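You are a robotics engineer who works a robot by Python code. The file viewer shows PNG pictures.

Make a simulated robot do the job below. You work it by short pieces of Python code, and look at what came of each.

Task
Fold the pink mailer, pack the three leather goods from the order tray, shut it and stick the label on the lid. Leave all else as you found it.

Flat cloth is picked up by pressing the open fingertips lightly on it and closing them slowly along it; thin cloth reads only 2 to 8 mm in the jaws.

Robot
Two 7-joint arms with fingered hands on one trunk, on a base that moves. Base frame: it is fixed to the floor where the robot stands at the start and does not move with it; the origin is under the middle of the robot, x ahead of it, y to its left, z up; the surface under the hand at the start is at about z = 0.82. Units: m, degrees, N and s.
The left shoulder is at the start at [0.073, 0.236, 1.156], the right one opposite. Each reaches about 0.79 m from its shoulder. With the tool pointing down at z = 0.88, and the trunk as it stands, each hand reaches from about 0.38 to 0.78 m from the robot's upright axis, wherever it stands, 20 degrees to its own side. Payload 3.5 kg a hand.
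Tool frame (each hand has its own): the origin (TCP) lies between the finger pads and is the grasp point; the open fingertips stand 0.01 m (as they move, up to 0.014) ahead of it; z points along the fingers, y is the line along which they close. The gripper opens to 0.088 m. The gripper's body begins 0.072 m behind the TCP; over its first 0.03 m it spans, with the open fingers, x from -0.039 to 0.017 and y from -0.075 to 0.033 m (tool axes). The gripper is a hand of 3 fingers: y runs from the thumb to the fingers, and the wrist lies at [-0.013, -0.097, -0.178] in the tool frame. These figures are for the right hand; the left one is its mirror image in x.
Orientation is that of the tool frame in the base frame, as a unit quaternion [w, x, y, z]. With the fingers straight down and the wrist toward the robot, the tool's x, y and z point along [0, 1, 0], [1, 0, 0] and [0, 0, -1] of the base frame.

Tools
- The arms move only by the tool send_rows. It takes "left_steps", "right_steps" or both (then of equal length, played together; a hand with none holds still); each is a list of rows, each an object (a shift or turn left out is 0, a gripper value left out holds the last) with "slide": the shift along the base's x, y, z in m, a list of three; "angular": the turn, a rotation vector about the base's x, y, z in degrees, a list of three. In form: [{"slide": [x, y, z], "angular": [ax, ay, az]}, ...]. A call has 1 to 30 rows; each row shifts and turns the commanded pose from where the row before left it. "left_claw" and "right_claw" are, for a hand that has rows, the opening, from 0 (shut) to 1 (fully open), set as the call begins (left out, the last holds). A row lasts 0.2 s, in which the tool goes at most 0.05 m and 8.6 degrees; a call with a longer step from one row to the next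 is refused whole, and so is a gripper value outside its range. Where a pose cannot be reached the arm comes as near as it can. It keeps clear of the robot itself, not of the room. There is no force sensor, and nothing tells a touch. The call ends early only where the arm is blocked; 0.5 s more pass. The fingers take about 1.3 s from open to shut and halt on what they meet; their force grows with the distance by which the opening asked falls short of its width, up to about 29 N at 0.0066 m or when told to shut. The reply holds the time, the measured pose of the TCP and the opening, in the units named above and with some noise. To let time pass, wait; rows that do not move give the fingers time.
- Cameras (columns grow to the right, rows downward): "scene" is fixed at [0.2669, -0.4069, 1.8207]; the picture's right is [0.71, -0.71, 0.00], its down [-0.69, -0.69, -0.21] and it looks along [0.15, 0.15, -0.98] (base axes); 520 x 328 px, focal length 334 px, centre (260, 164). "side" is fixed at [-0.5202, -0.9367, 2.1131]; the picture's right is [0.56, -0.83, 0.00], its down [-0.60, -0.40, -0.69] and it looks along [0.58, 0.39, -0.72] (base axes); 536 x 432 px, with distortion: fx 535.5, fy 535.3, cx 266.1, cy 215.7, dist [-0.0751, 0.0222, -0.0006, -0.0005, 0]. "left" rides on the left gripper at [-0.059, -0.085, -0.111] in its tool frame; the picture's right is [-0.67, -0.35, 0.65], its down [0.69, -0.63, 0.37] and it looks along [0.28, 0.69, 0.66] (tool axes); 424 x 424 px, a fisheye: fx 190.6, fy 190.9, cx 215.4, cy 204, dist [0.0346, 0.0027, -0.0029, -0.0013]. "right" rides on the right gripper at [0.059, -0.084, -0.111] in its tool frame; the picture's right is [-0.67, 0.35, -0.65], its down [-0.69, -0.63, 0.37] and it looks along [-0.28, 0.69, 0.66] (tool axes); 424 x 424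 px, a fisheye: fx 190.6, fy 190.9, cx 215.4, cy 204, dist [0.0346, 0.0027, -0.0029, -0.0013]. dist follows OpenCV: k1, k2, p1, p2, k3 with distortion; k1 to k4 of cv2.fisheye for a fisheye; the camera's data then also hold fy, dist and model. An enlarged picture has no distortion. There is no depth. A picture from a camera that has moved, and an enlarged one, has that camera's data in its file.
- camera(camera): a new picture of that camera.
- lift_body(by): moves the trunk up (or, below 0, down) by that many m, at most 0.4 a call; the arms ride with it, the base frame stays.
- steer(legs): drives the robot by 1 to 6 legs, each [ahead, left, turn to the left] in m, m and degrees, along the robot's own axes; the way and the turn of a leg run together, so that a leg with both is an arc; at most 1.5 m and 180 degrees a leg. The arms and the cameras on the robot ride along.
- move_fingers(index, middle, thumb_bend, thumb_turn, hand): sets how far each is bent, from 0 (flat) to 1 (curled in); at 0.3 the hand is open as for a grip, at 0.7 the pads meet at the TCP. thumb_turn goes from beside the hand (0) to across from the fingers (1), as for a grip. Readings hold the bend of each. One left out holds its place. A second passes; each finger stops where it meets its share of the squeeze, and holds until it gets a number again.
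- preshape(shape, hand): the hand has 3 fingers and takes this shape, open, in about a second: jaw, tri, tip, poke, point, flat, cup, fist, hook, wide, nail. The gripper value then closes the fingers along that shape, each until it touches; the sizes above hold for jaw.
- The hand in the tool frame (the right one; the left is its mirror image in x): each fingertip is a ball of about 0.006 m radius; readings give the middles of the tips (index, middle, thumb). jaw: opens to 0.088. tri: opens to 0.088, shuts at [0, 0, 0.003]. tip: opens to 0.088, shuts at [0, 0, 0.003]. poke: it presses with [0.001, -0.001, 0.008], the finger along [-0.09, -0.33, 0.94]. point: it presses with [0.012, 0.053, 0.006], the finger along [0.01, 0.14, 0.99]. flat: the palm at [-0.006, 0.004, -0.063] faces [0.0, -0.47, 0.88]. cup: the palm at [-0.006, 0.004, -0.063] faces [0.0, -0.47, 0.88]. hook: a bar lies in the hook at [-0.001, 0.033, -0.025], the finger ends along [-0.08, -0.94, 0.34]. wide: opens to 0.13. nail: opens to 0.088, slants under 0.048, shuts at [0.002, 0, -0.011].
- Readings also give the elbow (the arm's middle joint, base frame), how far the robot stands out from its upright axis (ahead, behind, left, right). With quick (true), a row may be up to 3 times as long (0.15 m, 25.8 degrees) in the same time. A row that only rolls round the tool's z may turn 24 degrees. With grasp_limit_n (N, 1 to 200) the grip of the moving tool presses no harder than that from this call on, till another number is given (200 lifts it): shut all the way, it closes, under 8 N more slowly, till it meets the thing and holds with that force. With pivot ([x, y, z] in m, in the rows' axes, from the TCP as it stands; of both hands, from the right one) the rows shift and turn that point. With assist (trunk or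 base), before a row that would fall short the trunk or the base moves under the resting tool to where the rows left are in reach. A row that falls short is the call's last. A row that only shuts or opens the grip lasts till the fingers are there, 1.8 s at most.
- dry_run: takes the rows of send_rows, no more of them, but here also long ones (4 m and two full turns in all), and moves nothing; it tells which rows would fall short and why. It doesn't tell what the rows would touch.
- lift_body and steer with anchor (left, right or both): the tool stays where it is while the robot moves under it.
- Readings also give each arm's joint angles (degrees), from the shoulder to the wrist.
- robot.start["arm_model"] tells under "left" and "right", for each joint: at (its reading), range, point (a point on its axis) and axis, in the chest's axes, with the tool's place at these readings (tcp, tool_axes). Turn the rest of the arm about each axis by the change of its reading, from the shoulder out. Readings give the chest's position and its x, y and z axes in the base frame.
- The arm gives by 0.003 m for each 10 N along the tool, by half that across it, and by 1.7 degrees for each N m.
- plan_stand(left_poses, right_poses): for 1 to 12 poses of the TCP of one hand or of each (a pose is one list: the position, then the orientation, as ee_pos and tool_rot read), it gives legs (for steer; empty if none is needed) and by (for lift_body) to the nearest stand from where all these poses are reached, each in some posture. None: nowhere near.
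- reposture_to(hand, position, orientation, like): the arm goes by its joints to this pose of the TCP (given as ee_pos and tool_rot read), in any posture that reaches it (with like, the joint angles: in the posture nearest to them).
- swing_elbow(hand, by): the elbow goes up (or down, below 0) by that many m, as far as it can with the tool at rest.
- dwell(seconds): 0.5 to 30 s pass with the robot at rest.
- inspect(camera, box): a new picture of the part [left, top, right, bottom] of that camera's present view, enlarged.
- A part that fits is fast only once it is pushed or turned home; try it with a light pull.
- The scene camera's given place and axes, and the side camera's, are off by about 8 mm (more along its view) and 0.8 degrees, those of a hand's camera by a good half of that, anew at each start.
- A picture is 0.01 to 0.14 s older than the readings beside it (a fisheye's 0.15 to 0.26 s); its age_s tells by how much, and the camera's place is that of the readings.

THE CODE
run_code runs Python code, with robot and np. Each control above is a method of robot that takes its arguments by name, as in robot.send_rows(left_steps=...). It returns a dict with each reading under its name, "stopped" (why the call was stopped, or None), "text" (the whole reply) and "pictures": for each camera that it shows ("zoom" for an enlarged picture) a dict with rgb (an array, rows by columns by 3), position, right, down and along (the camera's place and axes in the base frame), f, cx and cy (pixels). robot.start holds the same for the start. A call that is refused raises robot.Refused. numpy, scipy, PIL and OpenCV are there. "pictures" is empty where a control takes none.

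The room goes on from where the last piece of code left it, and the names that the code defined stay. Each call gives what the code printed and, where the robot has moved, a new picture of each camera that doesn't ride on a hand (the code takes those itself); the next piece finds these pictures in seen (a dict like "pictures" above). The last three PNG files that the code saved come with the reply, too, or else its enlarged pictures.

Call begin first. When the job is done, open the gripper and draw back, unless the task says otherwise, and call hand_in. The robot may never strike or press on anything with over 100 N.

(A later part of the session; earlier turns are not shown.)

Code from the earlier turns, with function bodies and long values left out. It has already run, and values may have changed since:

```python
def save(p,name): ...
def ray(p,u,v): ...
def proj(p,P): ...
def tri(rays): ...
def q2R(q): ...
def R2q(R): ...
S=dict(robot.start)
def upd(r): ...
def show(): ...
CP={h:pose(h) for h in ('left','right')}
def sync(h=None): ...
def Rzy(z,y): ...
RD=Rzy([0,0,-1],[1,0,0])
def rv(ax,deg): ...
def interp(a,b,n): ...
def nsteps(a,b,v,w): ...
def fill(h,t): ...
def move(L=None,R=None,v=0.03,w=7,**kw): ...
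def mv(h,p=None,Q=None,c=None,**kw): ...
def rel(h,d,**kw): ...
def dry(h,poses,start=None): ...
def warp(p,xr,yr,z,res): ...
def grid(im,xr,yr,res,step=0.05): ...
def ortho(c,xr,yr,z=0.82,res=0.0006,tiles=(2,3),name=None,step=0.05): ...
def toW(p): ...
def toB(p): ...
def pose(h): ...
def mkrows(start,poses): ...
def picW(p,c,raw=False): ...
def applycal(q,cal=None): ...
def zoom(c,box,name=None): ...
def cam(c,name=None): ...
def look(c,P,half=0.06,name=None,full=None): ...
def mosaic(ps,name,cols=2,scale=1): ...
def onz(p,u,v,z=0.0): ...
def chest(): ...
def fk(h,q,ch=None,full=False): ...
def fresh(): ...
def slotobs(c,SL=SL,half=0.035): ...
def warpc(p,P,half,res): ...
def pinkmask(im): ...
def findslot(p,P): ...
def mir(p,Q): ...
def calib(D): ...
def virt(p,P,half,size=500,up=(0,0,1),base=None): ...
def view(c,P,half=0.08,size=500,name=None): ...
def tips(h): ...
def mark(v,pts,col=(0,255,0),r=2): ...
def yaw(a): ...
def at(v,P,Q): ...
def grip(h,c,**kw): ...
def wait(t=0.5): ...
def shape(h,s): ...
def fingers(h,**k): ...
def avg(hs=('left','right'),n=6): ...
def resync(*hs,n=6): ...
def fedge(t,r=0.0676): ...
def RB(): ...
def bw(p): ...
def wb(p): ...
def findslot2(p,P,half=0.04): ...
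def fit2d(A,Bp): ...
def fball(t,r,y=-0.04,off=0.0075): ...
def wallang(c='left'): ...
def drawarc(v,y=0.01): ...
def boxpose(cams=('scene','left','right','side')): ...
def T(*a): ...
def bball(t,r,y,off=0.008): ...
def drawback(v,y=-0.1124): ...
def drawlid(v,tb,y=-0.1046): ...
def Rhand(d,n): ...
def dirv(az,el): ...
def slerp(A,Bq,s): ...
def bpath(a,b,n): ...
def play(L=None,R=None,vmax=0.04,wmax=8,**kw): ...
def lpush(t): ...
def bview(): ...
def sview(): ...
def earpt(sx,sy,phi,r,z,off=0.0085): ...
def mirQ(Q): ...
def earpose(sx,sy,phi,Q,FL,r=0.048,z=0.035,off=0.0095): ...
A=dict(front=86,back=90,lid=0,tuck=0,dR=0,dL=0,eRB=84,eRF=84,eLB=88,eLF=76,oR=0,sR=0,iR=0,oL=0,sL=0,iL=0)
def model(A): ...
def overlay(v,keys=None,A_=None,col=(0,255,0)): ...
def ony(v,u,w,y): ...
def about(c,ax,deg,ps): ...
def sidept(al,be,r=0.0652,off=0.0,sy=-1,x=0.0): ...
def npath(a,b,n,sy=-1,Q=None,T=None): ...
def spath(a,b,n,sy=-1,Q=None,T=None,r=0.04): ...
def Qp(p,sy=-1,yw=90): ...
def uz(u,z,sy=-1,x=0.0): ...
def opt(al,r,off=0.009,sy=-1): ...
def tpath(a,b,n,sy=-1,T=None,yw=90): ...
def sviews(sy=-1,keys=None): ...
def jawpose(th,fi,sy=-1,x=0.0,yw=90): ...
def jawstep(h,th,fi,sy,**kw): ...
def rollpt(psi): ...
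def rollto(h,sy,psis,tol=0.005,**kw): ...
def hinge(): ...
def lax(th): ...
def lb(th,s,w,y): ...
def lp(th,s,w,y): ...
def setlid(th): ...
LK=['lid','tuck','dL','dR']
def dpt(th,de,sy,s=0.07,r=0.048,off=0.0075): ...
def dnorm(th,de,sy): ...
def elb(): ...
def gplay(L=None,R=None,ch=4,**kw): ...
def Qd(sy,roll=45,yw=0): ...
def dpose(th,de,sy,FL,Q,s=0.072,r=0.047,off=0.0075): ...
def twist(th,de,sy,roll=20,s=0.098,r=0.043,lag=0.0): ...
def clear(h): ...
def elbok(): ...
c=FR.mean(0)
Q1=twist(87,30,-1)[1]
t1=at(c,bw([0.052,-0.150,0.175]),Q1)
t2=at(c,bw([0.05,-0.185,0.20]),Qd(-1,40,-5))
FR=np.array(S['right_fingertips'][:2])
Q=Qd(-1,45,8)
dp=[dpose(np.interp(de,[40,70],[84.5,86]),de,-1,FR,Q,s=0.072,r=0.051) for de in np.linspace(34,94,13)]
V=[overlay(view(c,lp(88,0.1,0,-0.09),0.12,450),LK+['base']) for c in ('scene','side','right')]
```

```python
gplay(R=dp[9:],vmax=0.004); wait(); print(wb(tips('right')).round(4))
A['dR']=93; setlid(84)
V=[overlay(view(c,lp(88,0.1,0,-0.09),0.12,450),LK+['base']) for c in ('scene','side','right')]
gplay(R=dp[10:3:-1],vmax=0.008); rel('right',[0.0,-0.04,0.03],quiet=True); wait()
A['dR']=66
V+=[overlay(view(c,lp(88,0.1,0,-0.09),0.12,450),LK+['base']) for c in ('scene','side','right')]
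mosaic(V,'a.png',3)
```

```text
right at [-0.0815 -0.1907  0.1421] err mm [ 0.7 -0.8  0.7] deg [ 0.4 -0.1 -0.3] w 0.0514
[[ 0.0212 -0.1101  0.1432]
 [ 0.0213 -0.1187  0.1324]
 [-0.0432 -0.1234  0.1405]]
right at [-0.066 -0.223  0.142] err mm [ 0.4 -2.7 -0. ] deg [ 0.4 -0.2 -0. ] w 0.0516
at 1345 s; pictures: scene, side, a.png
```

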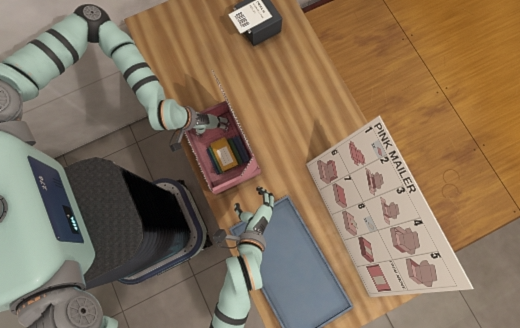

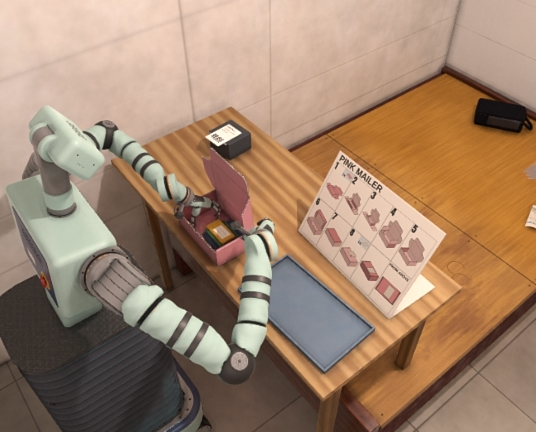

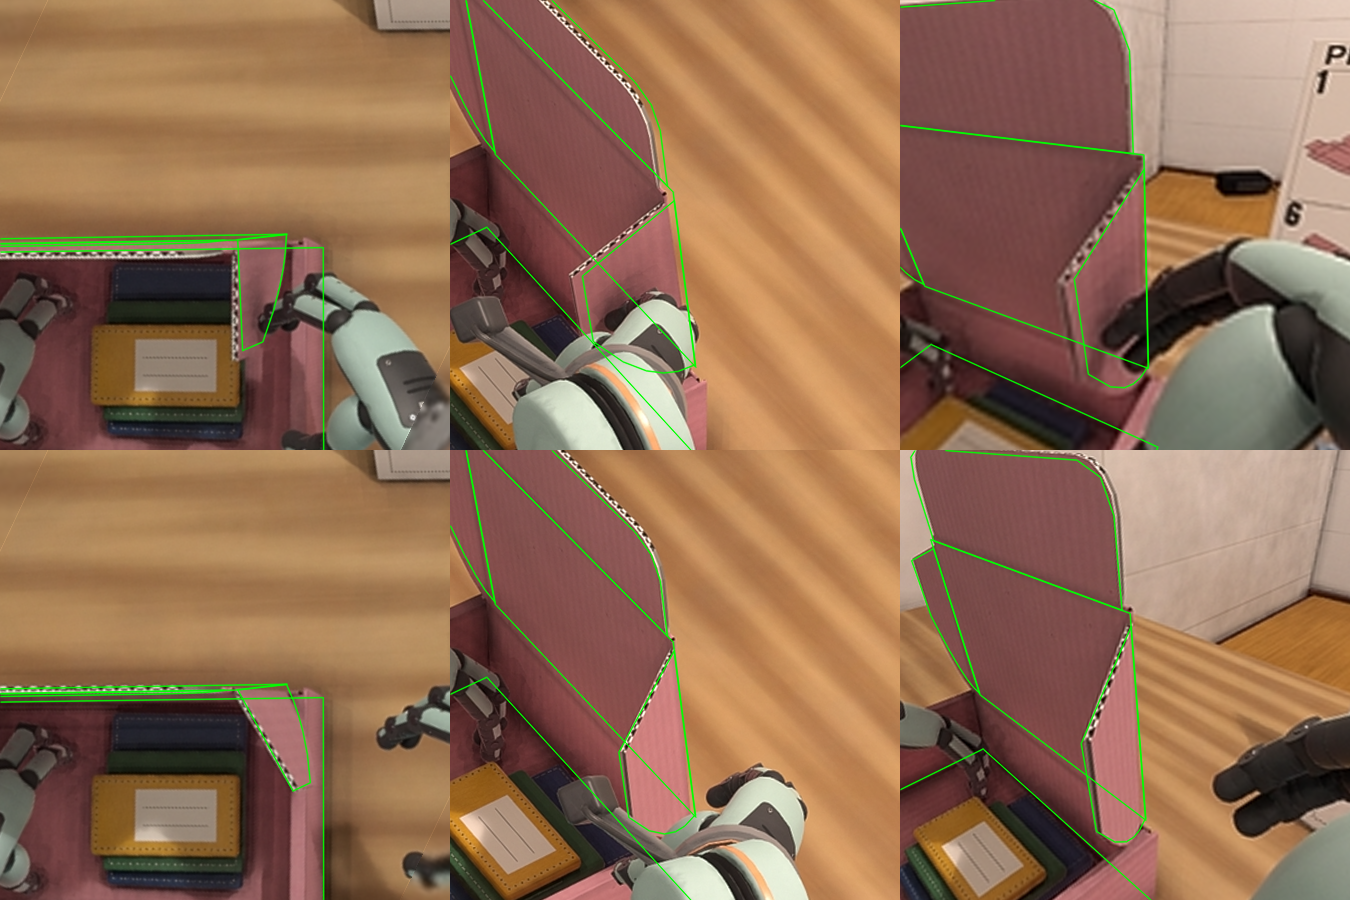

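```python
setlid(84.5)
rel('left',[0,0,0.02],v=0.008,quiet=True); rel('left',[-0.02,0,0.09],quiet=True)
gplay(L=interp(CP['left'],(bw([-0.02,0.2,0.19]),Qd(1,20,10)),8),lc=0.6)
gplay(R=interp(CP['right'],(bw([-0.07,-0.17,0.15]),RB()*yaw(15)*RD),7),rc=0.8)
gplay(R=interp(CP['right'],(bw([-0.04,0.062,0.11]),RB()*yaw(15)*RD),8))
mv('right',bw([-0.004,0.062,0.085]),None,quiet=True)
mv('right',bw([-0.004,0.062,0.03]),None,v=0.02,quiet=True)
mv('right',bw([-0.004,0.062,0.005]),None,v=0.006); print(elb())
t0=twist(84.5,0,1); tw=[twist(np.interp(de,[4,30],[84.5,87]),de,1) for de in np.linspace(0,64,17)]
pre=(t0[0]+RB().apply([0,0.035,0.02]),t0[1])
print(dry('left',[pre]+tw).split('\n')[0])
gplay(L=interp(CP['left'],pre,6)); wait()
V=[overlay(view(c,lp(88,0.1,0,0.09),0.13,500),LK+['base']) for c in ('scene','side','left')]
mosaic(V,'a.png',3)
```

```text
left at [-0.0872  0.1296  0.1908] err mm [2.6 0.5 0.8] deg [-0.3 -0.5 -0.1] w 0.0532
right at [-0.1415 -0.2396  0.1499] err mm [-0.5  1.1 -0.1] deg [0.4 0.2 0.3] w 0.07
right at [-0.112  -0.0071  0.1097] err mm [-1.8  1.8 -0.3] deg [0.3 0.2 0.3] w 0.07
right at [-0.0753 -0.0074  0.0115] err mm [-1.   1.6  6.5] deg [ 0.4 -0.5  0.3] w 0.0691
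{'left': array([-0.376,  0.421,  0.397]), 'right': array([-0.207, -0.332,  0.196])}
every row is in reach
left at [-0.0014  0.1136  0.1901] err mm [1.2 1.3 0.7] deg [-0.2 -0.4 -0.1] w 0.0532
at 1363 s; pictures: scene, side, a.png
```

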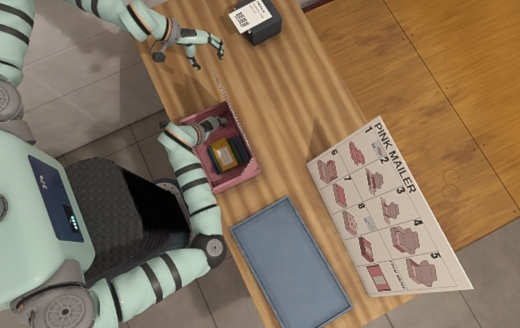

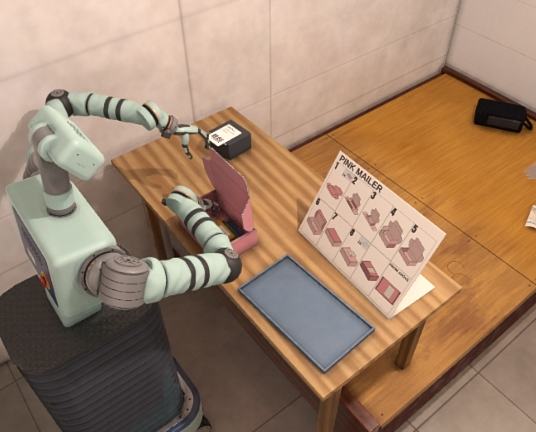

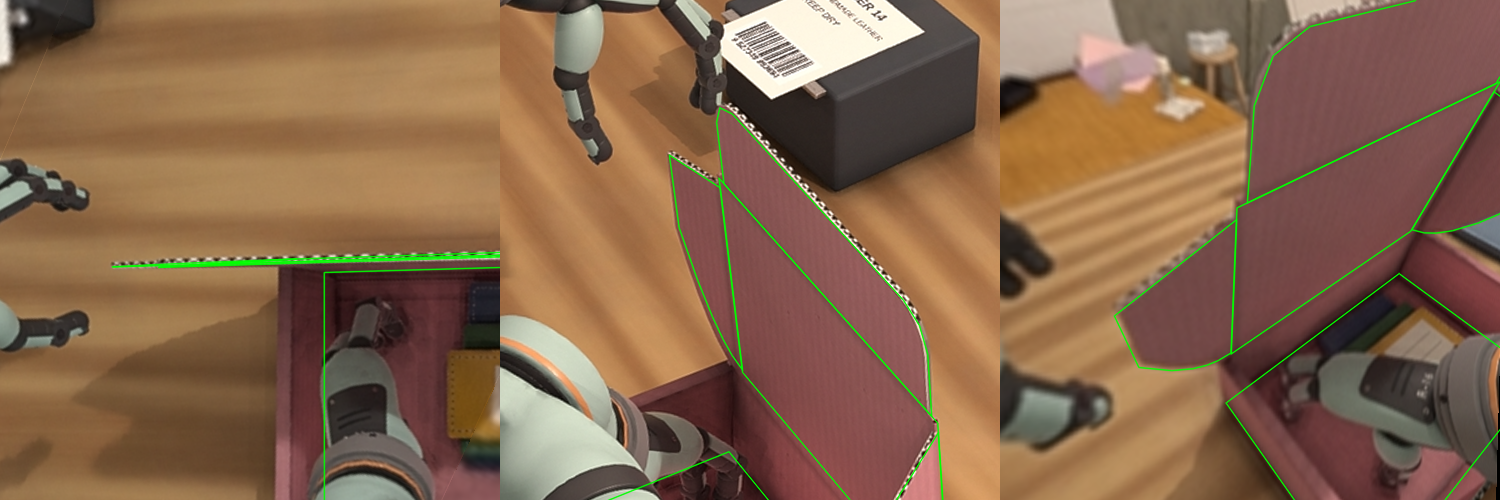

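```python
mv('left',*t0,c=0.3,v=0.008,quiet=True)
grip('left',0.0,grasp_limit_n=22); wait(); print(S['left_fingertips'])
gplay(L=tw[1:9],vmax=0.005,wmax=4); wait(); print(elb())
setlid(87); A['dL']=32
V=[overlay(view(c,lp(88,0.1,0,0.09),0.13,450),LK+['base']) for c in ('scene','side','left')]
mosaic(V,'a.png',3)
gplay(L=tw[9:16],ch=2,vmax=0.005,wmax=4); wait(); print(elb())
A['dL']=60
V+=[overlay(view(c,lp(88,0.1,0,0.09),0.13,450),LK+['base']) for c in ('scene','side','left')]
mosaic(V,'a.png',3)
```

```text
[[-0.0047, 0.0044, 0.003], [0.0085, 0.0046, 0.0036], [-0.0005, -0.0048, 0.0018]]
left at [-0.0198  0.0727  0.1684] err mm [ 1.9  1.9 -0.1] deg [ 0.2 -0.6  0.2] w 0.0003
{'left': array([-0.256,  0.352,  0.338]), 'right': array([-0.209, -0.328,  0.193])}
left at [-0.0344  0.0582  0.171 ] err mm [2.1 2.7 3.3] deg [ 0.2 -0.5 -0.1] w 0.0003
{'left': array([-0.302,  0.089,  0.096]), 'right': array([-0.207, -0.333,  0.192])}
at 1376 s; pictures: scene, side, a.png
```

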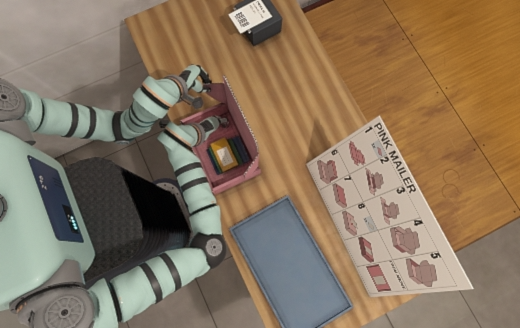

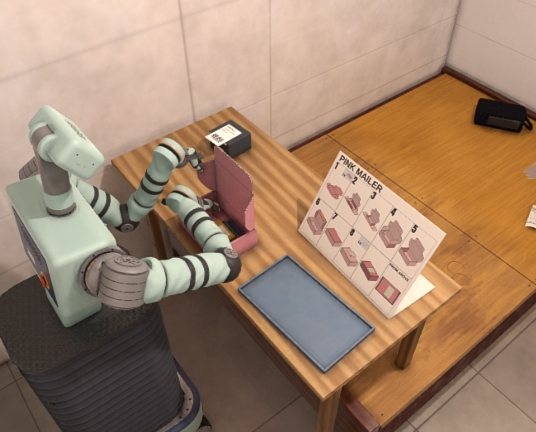

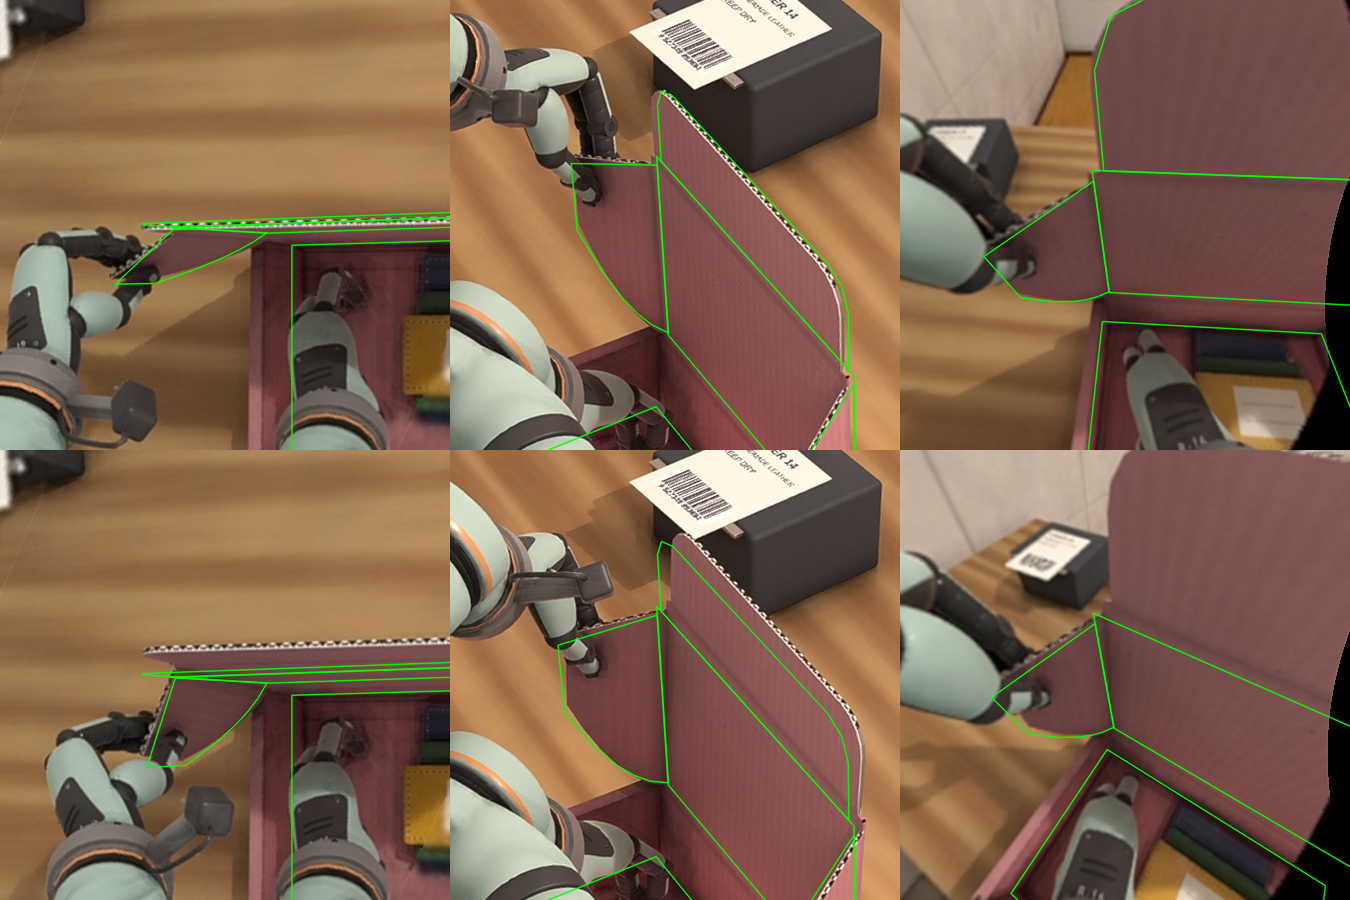

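```python
gplay(L=tw[14:9:-1],ch=2,vmax=0.006,wmax=5)
grip('left',0.45,grasp_limit_n=200); wait()
p,Q=CP['left']
gplay(L=interp(CP['left'],(p-0.05*Q.apply([0,0,1]),Q),3))
gplay(L=interp(CP['left'],(bw([0.03,0.2,0.21]),Qd(1,40,5)),7),lc=0.6); wait(); print(elb())
A['dL']=36; setlid(86)
V=[overlay(view(c,lp(88,0.1,0,0.09),0.13,450),LK+['base']) for c in ('scene','side','left')]
mosaic(V,'a.png',3)
```

```text
left at [-0.0249  0.0674  0.1705] err mm [1.7 0.2 2.3] deg [-0.  -0.5  0.1] w 0.0003
left at [-0.0376  0.0812  0.2152] err mm [2.4 0.9 0.6] deg [-0.1 -0.4  0.3] w 0.0394
left at [-0.0373  0.1312  0.2113] err mm [2.5 2.3 1.3] deg [-0.7 -0.3 -0.1] w 0.0513
{'left': array([-0.293,  0.218,  0.108]), 'right': array([-0.207, -0.329,  0.194])}
at 1383 s; pictures: scene, side, a.png
```

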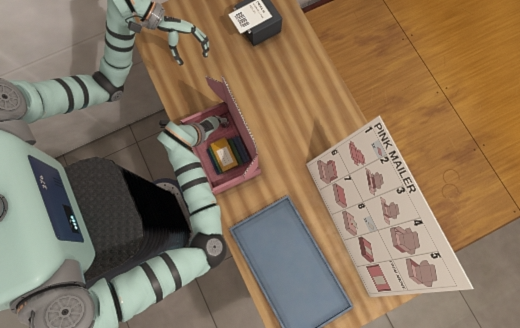

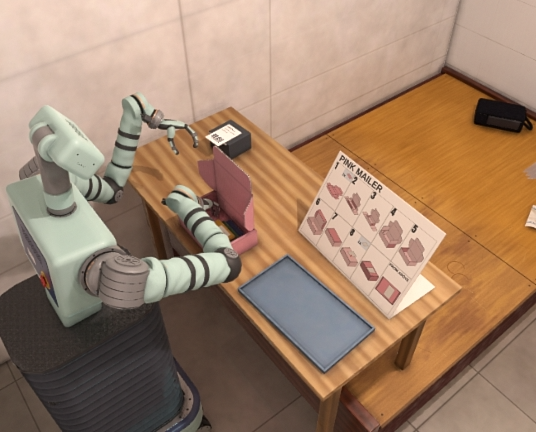

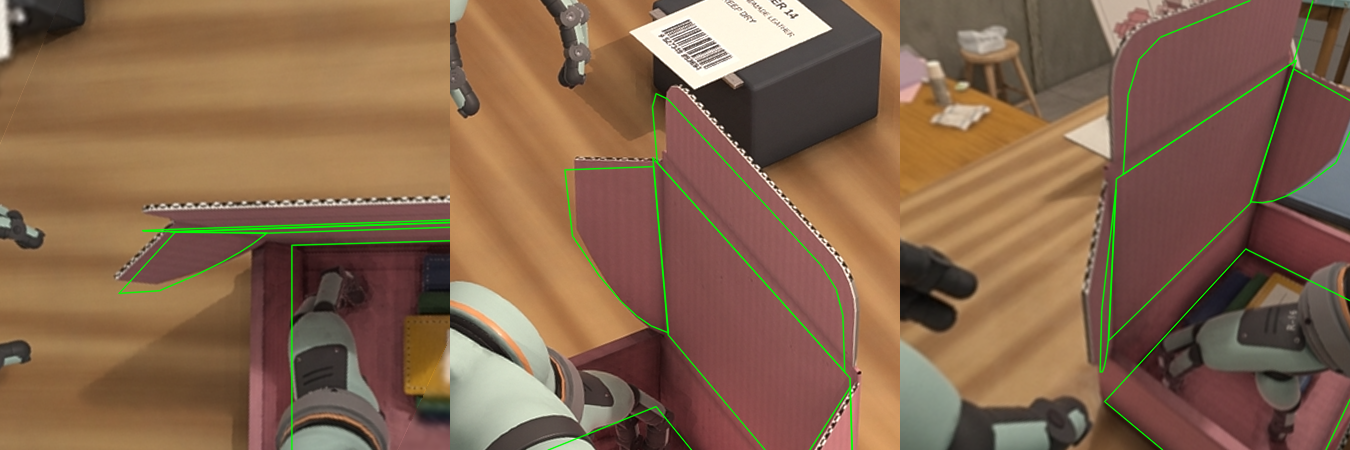

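```python
upd(robot.swing_elbow(hand='left',by=0.09)); print(elb())
FL=np.array(S['left_fingertips'][:2])
Q=Qd(1,45,8)
dp=[dpose(np.interp(de,[30,70],[88,86]),de,1,FL,Q,s=0.069,r=0.052) for de in np.linspace(19,94,16)]
gplay(L=interp(CP['left'],(dp[0][0]+RB().apply([0.005,0.025,0.02]),Q),5))
gplay(L=dp[:11],vmax=0.005); wait(); print(wb(tips('left')).round(4))
A['dL']=69; setlid(84.5)
V=[overlay(view(c,lp(88,0.1,0,0.09),0.12,450),LK+['base']) for c in ('scene','side','left')]
mosaic(V,'a.png',3)
```

```text
{'left': array([-0.349,  0.378,  0.206]), 'right': array([-0.208, -0.331,  0.197])}
left at [-0.0288  0.1157  0.1621] err mm [ 0.6 -0.3  0.4] deg [-0.2  0.1  0.4] w 0.0513
left at [-0.0718  0.072   0.1394] err mm [1.5 2.8 0.6] deg [-0.3 -0.   0.6] w 0.0525
[[ 0.0301  0.1331  0.1405]
 [ 0.0309  0.1433  0.1304]
 [-0.0366  0.1461  0.1387]]
at 1392 s; pictures: scene, side, a.png
```

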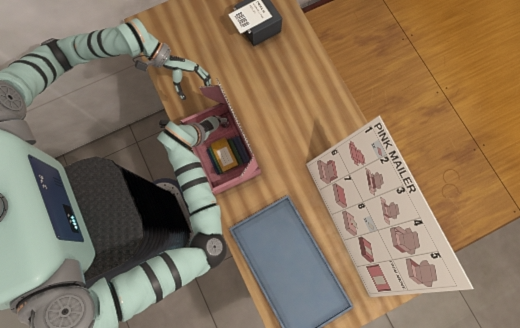

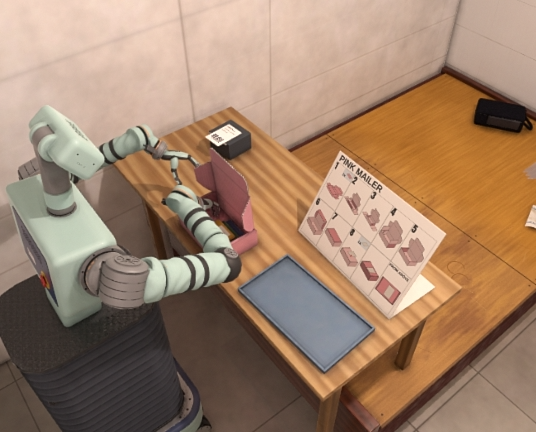

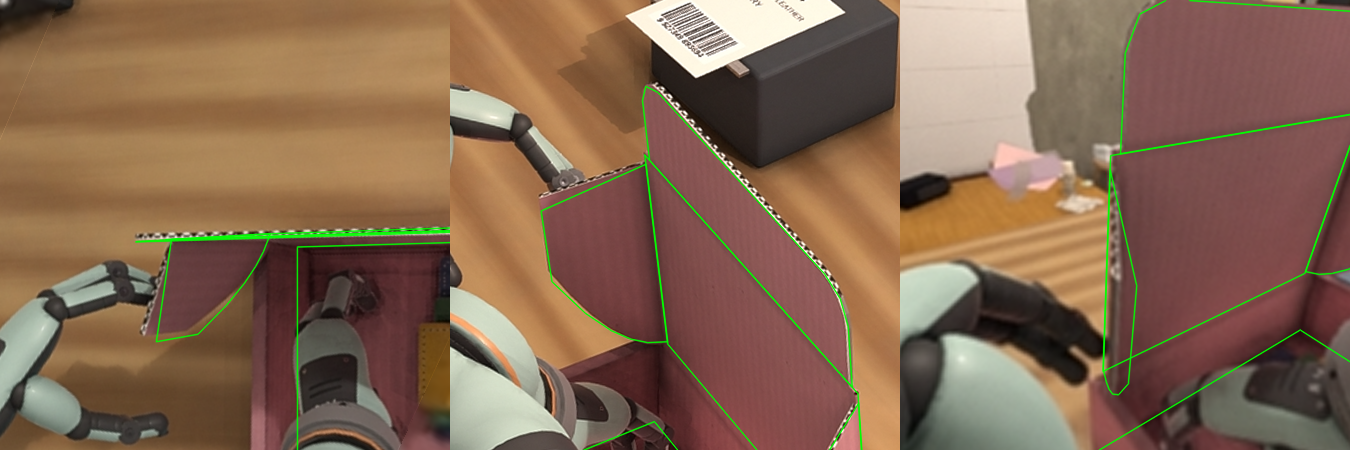

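```python
dq=[dpose(86,de,1,FL,Q,s=0.069,r=0.052) for de in np.linspace(74,99,6)]
gplay(L=dq,vmax=0.005); wait(); print(wb(tips('left')).round(4))
A['dL']=93; setlid(84.5)
V=[overlay(view(c,lp(88,0.1,0,0.09),0.12,450),LK+['base']) for c in ('scene','side','left')]
mosaic(V,'a.png',3)
```

```text
left at [-0.0807  0.0456  0.1389] err mm [2.1 2.5 0.8] deg [-0.3 -0.   0.4] w 0.0517
[[ 0.0199  0.1057  0.1404]
 [ 0.0217  0.117   0.1301]
 [-0.0458  0.1197  0.1383]]
at 1394 s; pictures: scene, side, a.png
```

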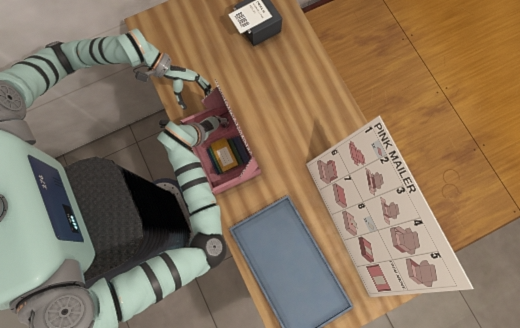

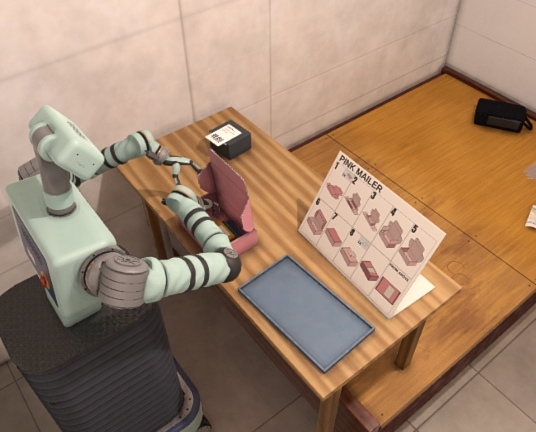

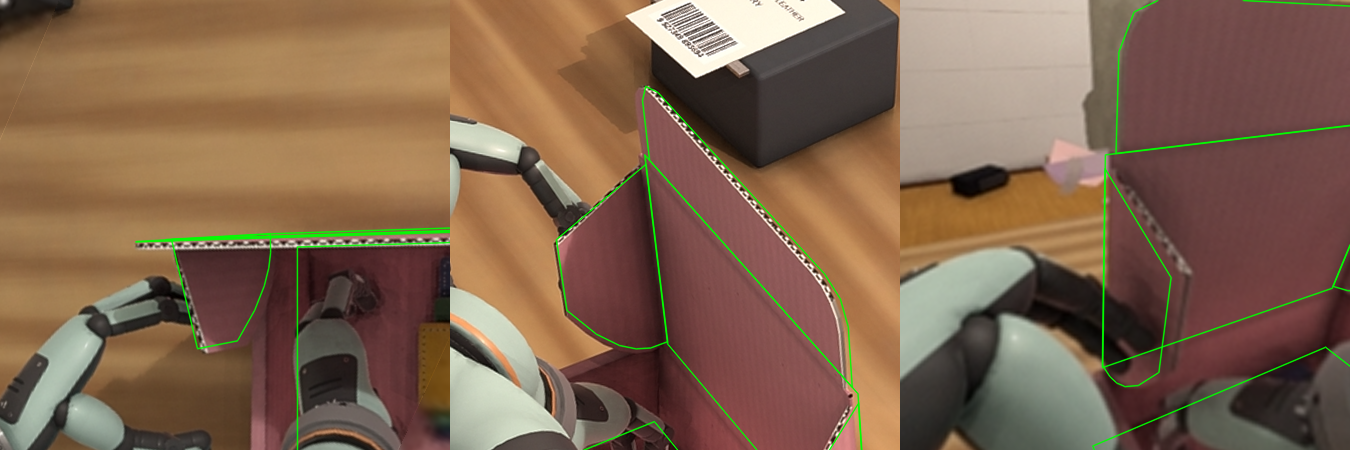

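```python
gplay(L=dp[13:6:-1],vmax=0.008); rel('left',[0.0,0.04,0.04],quiet=True)
mv('right',bw([-0.004,0.062,0.03]),None,v=0.008,quiet=True); mv('right',bw([-0.012,0.062,0.09]),None,quiet=True)
mv('right',bw([-0.06,0.03,0.11]),None,quiet=True)
Qh=Qp(-25,-1,55)
gplay(R=interp(CP['right'],(bw([-0.06,-0.115,0.11]),Qh),8),rc=0.0)
wait(); FRs=np.array(S['right_fingertips']); print(FRs)
A['dL']=66; setlid(86)
V=[overlay(view(c,lp(88,0.1,0,0.0),0.18,600),LK+['base','front']) for c in ('scene','side','left')]
mosaic(V,'a.png',3)
def tpt(th,ta,r,y,off=0.0):
    t=np.radians(ta); return lp(th,0.1432+r*np.cos(t)+off*np.sin(t),r*np.sin(t)-off*np.cos(t),y)
def ttw(th,ta,sy=1,tilt=35,y=0.02,r=0.046,lag=0.0):
    Q=RB()*rv([0,1,0],th-90-(ta-lag))*rv([1,0,0],-sy*tilt)*RD
    return at([0,0,0.003],tpt(th,ta,r,y),Q)
tt=[ttw(np.interp(ta,[0,30],[86,88]),ta,lag=np.interp(ta,[50,100],[0,18])) for ta in np.linspace(0,98,21)]
p,Q=tt[0]; pre=(p-0.06*Q.apply([0,0,1]),Q)
print(dry('left',[pre]+tt))
```

```text
left at [-0.06    0.0807  0.1403] err mm [3.4 1.6 0.4] deg [-0.2 -0.1  0.4] w 0.0522
right at [-0.1303 -0.1864  0.1104] err mm [ 0.6 -0.6  0.4] deg [-0.1  0.   0.1] w 0.0002
[[ 0.0021  0.0027  0.0033]
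 [-0.0097  0.0001  0.0018]
 [-0.0013 -0.0025  0.002 ]]
every row is in reach
left fingertips at the last pose, as now bent (base frame): [[0.394, -0.135, 1.057], [0.405, -0.126, 1.055], [0.39, -0.129, 0.991]]
at 1404 s; pictures: scene, side, a.png
```

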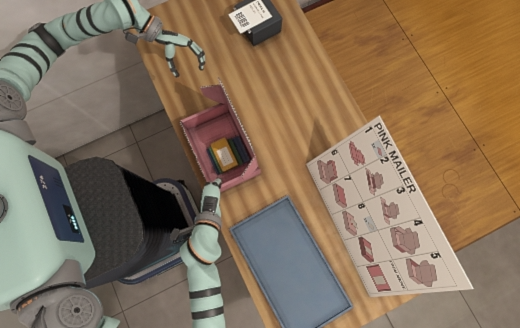

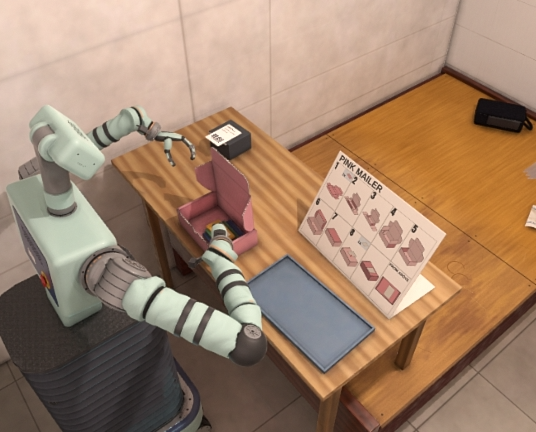

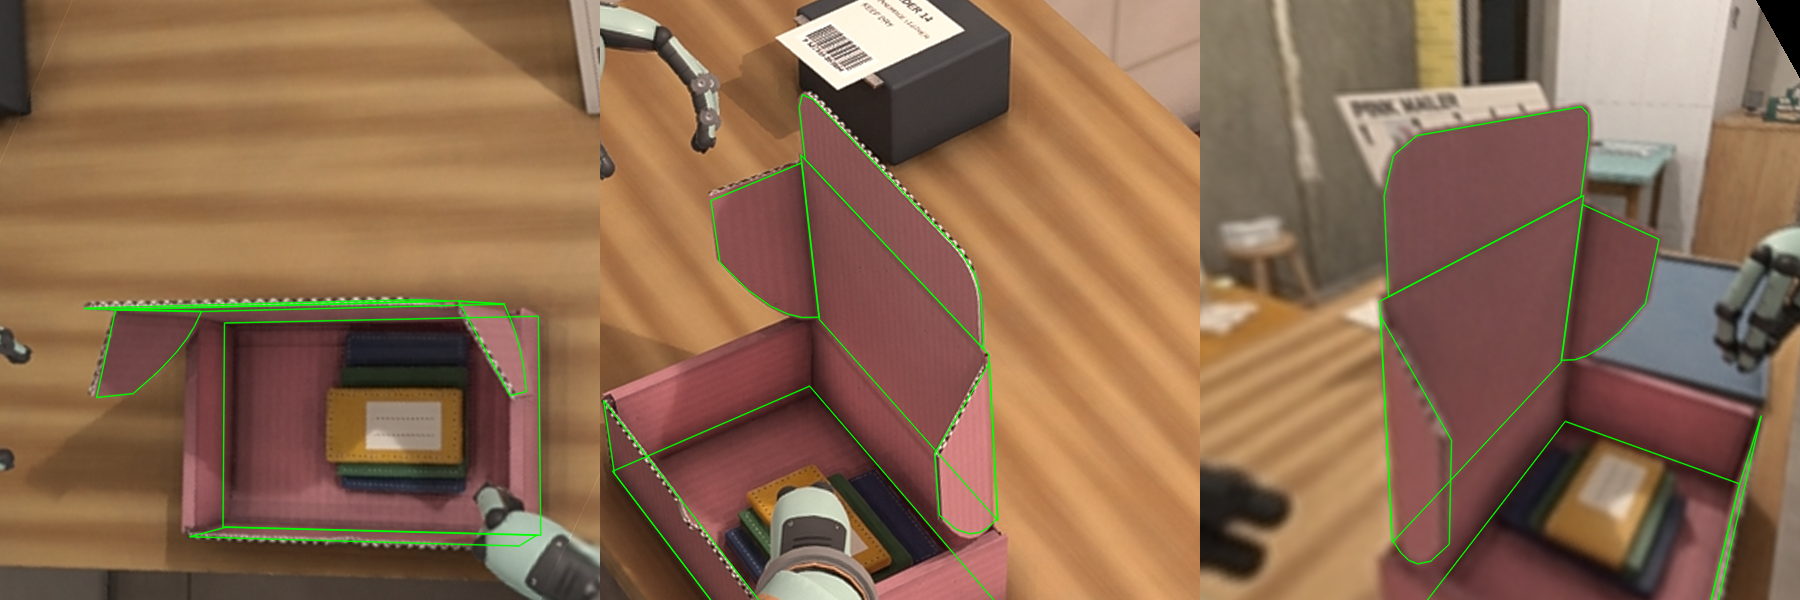

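```python
A['dL']=63
cR=FRs.mean(0)
mv('right',*at(cR,bw([-0.048,-0.1115,0.088]),Qh),v=0.008,quiet=True)
mv('right',*at(cR,bw([-0.048,-0.1115,0.074]),Qh),v=0.003); print(wb(tips('right')).round(4))
gplay(L=interp(CP['left'],(bw([0.03,0.18,0.31]),pre[1]),6),lc=0.5)
gplay(L=interp(CP['left'],pre,5)); resync('left',n=3)
mv('left',*tt[0],v=0.012,c=0.35,quiet=True); wait()
V=[overlay(view(c,lp(88,0.16,0,0.02),0.12,450),LK) for c in ('scene','side','left')]
grip('left',0.0,grasp_limit_n=25); wait(); print(S['left_fingertips'])
gplay(L=tt[1:8],vmax=0.005,wmax=4); wait(); print(elb(),S['left_fingertips'])
A['tuck']=34; setlid(88)
V+=[overlay(view(c,lp(88,0.16,0,0.02),0.12,450),LK) for c in ('scene','side','right')]
mosaic(V,'a.png',3)
```

```text
right at [-0.1216 -0.1803  0.0786] err mm [0.3 1.2 2.5] deg [ 0.   0.  -0.1] w 0.0002
[[-0.0554 -0.1074  0.0761]
 [-0.0426 -0.1151  0.0777]
 [-0.0485 -0.1104  0.0796]]
left at [-0.0351  0.1104  0.3111] err mm [4.7 1.5 1.1] deg [-0.4  0.1  0.2] w 0.0438
left at [-0.0091 -0.0145  0.3094] err mm [1.  0.6 0.1] deg [-0.3  0.   0.1] w 0.0435
left resync mm [1.  1.  0.1] sd [0. 0. 0.]
[[-0.0046, 0.0045, 0.003], [0.0082, 0.0037, 0.0029], [0.0002, -0.0064, 0.002]]
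left at [-0.0279 -0.0482  0.2557] err mm [-0.8  1.2  4.5] deg [ 0.1 -0.2  0.3] w 0.0001
{'left': array([-0.28 ,  0.301,  0.175]), 'right': array([-0.327, -0.582,  0.241])} [[-0.0054, 0.0055, 0.0038], [0.0089, 0.0031, 0.0031], [-0.0009, -0.0043, 0.0013]]
at 1421 s; pictures: scene, side, a.png
```

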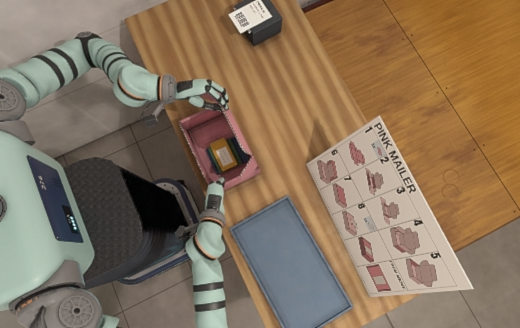

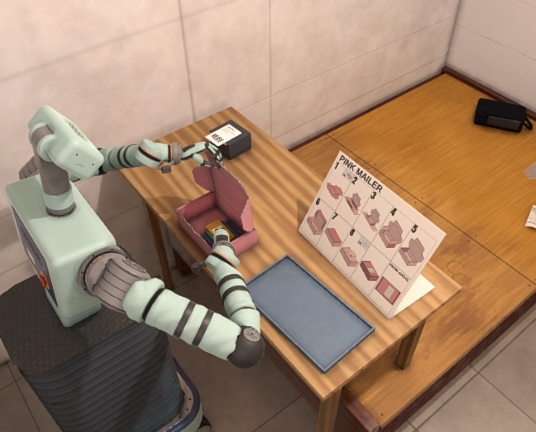

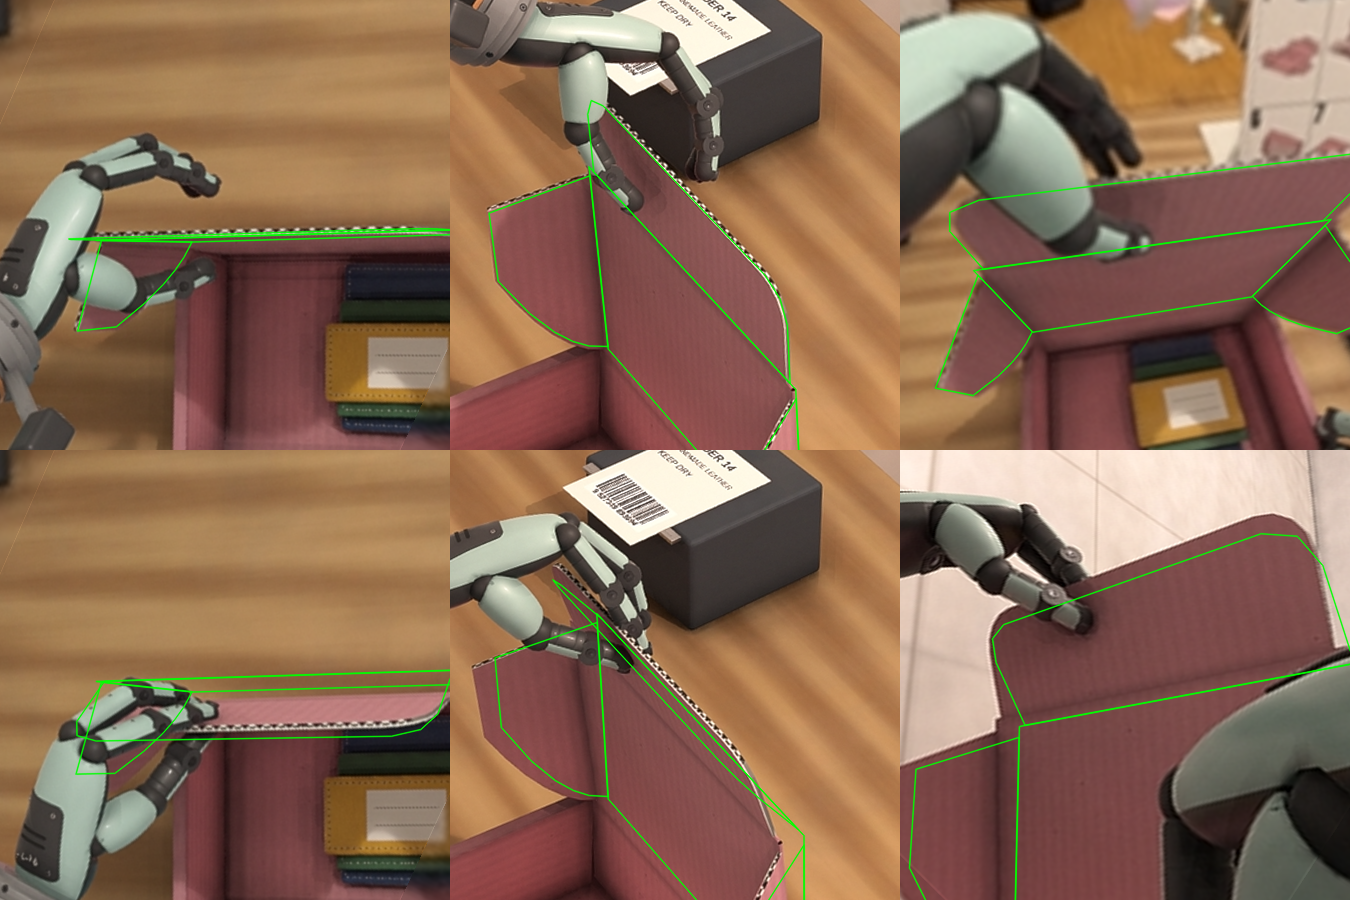

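```python
tt=[ttw(np.interp(ta,[34,55],[88,89]),ta,lag=np.interp(ta,[40,100],[0,20])) for ta in np.linspace(0,98,21)]
gplay(L=tt[8:14],ch=2,vmax=0.005,wmax=4); wait(); print(elb(),clear('left'),S['left_fingertips'])
A['tuck']=60; setlid(88)
V=[overlay(view(c,lp(88,0.13,0,0.0),0.15,500),LK+['base']) for c in ('scene','side','right')]
mosaic(V,'a.png',3)
```

```text
left at [-0.0406 -0.0471  0.2399] err mm [-1.   2.3  6.7] deg [ 0.1 -0.9 -0. ] w 0.0001
{'left': array([-0.337,  0.295,  0.118]), 'right': array([-0.327, -0.582,  0.241])} 0.13769314104757624 [[-0.0058, 0.0077, 0.0051], [0.012, 0.0063, 0.0031], [-0.0021, -0.0005, 0.0006]]
at 1425 s; pictures: scene, side, a.png
```

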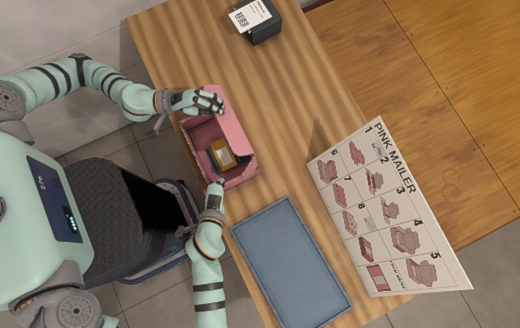

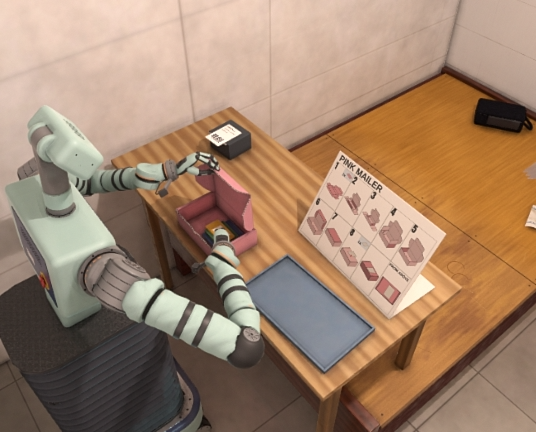

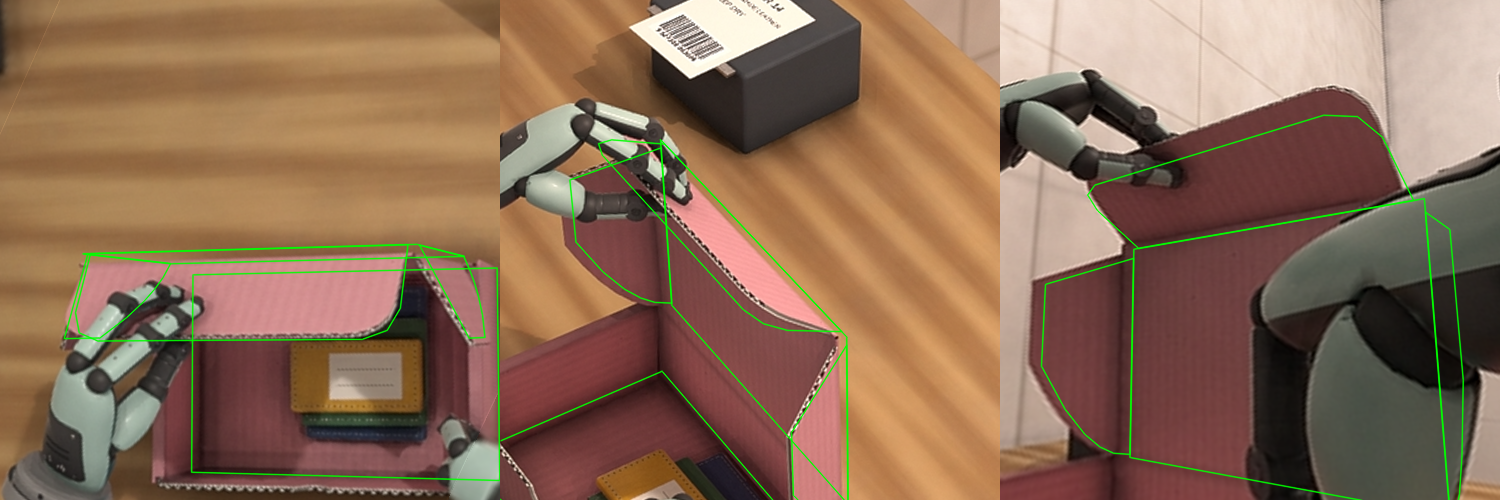

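```python
gplay(L=tt[14:],ch=2,vmax=0.005,wmax=4); wait(); print(elb(),clear('left'),S['left_fingertips'])
A['tuck']=85; setlid(88)
V=[overlay(view(c,lp(88,0.13,0,0.0),0.15,500),LK+['base']) for c in ('scene','side','right')]
mosaic(V,'a.png',3)
```

```text
left at [-0.0448 -0.0479  0.2111] err mm [-1.   1.5  5.6] deg [-0.1 -1.2  0.4] w 0.0001
{'left': array([-0.45 ,  0.156,  0.035]), 'right': array([-0.323, -0.583,  0.237])} 0.07401044009770721 [[-0.0052, 0.0063, 0.0035], [0.0089, 0.01, 0.0033], [-0.0017, -0.0029, 0.0008]]
at 1429 s; pictures: scene, side, a.png
```

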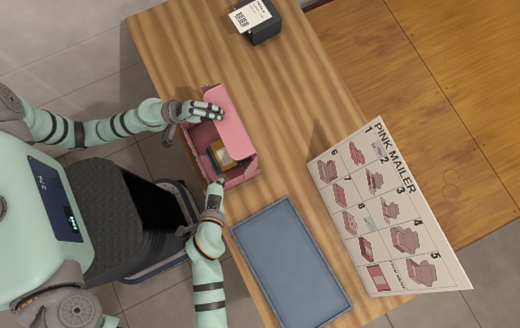

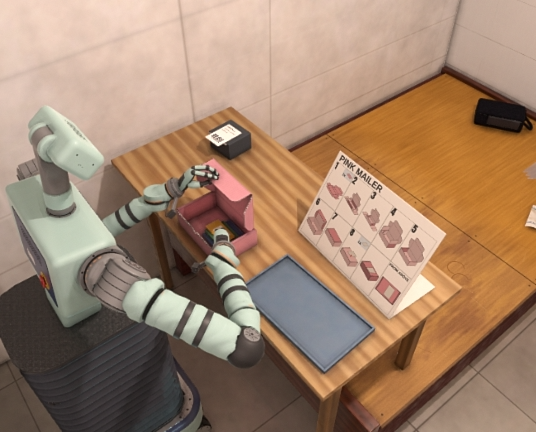

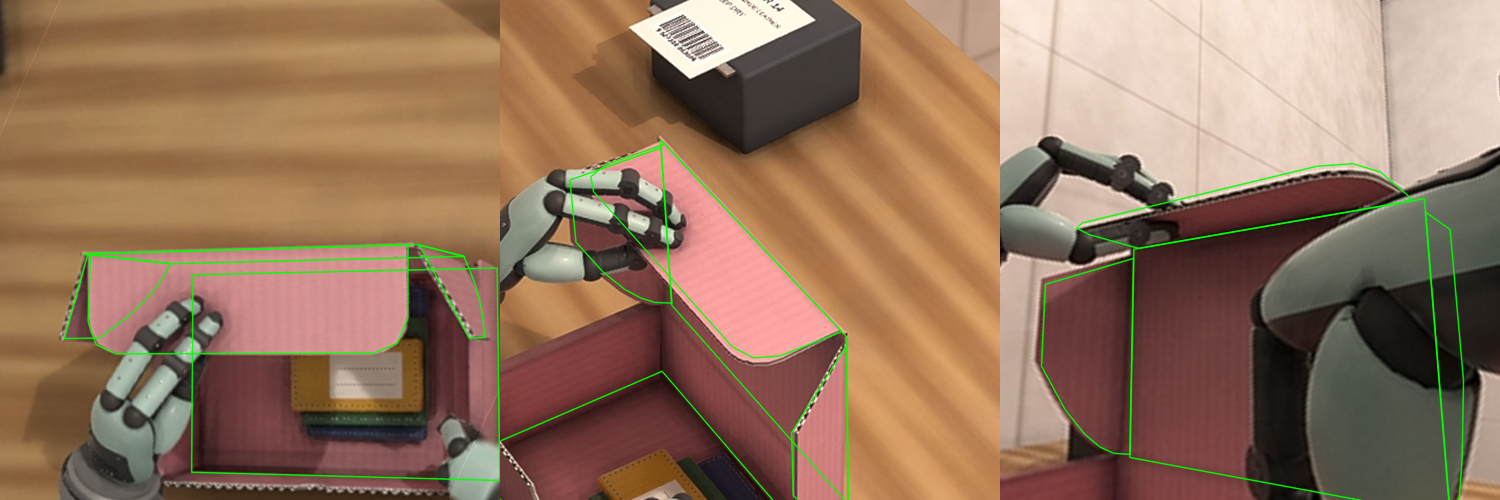

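```python
rel('left',[0,0,-0.004],v=0.002); wait()
A['tuck']=93
V=[overlay(view('side',lp(88,0.13,0,0.0),0.15,500),LK+['base'])]
gplay(L=tt[20:13:-1],ch=3,vmax=0.006,wmax=5)
grip('left',0.4,grasp_limit_n=200); wait()
p,Q=CP['left']
gplay(L=interp(CP['left'],(p-0.055*Q.apply([0,0,1]),Q),4))
gplay(L=interp(CP['left'],(bw([-0.04,0.21,0.24]),Qd(1,20,30)),10)); wait(); print(elb())
A['tuck']=65; setlid(87)
V+=[overlay(view(c,lp(88,0.11,0,0.0),0.16,500),LK+['base']) for c in ('scene','side','right','left')]
mosaic(V,'a.png',3)
```

```text
left at [-0.0443 -0.0478  0.2055] err mm [-0.5  1.5  4. ] deg [-0.1 -1.2  0.5] w 0.0001
left at [-0.0393 -0.0486  0.2304] err mm [1.9 0.8 0.9] deg [ 0.2 -0.7  0.3] w 0.0001
left at [-0.0784 -0.016   0.2524] err mm [1.7 1.7 0.4] deg [ 0.1 -0.6  0.3] w 0.0347
left at [-0.1085  0.1384  0.2407] err mm [ 1.3 -0.7  0.7] deg [ 0.  -0.4  0.1] w 0.0347
{'left': array([-0.39 ,  0.419,  0.411]), 'right': array([-0.323, -0.584,  0.238])}
at 1440 s; pictures: scene, side, a.png
```

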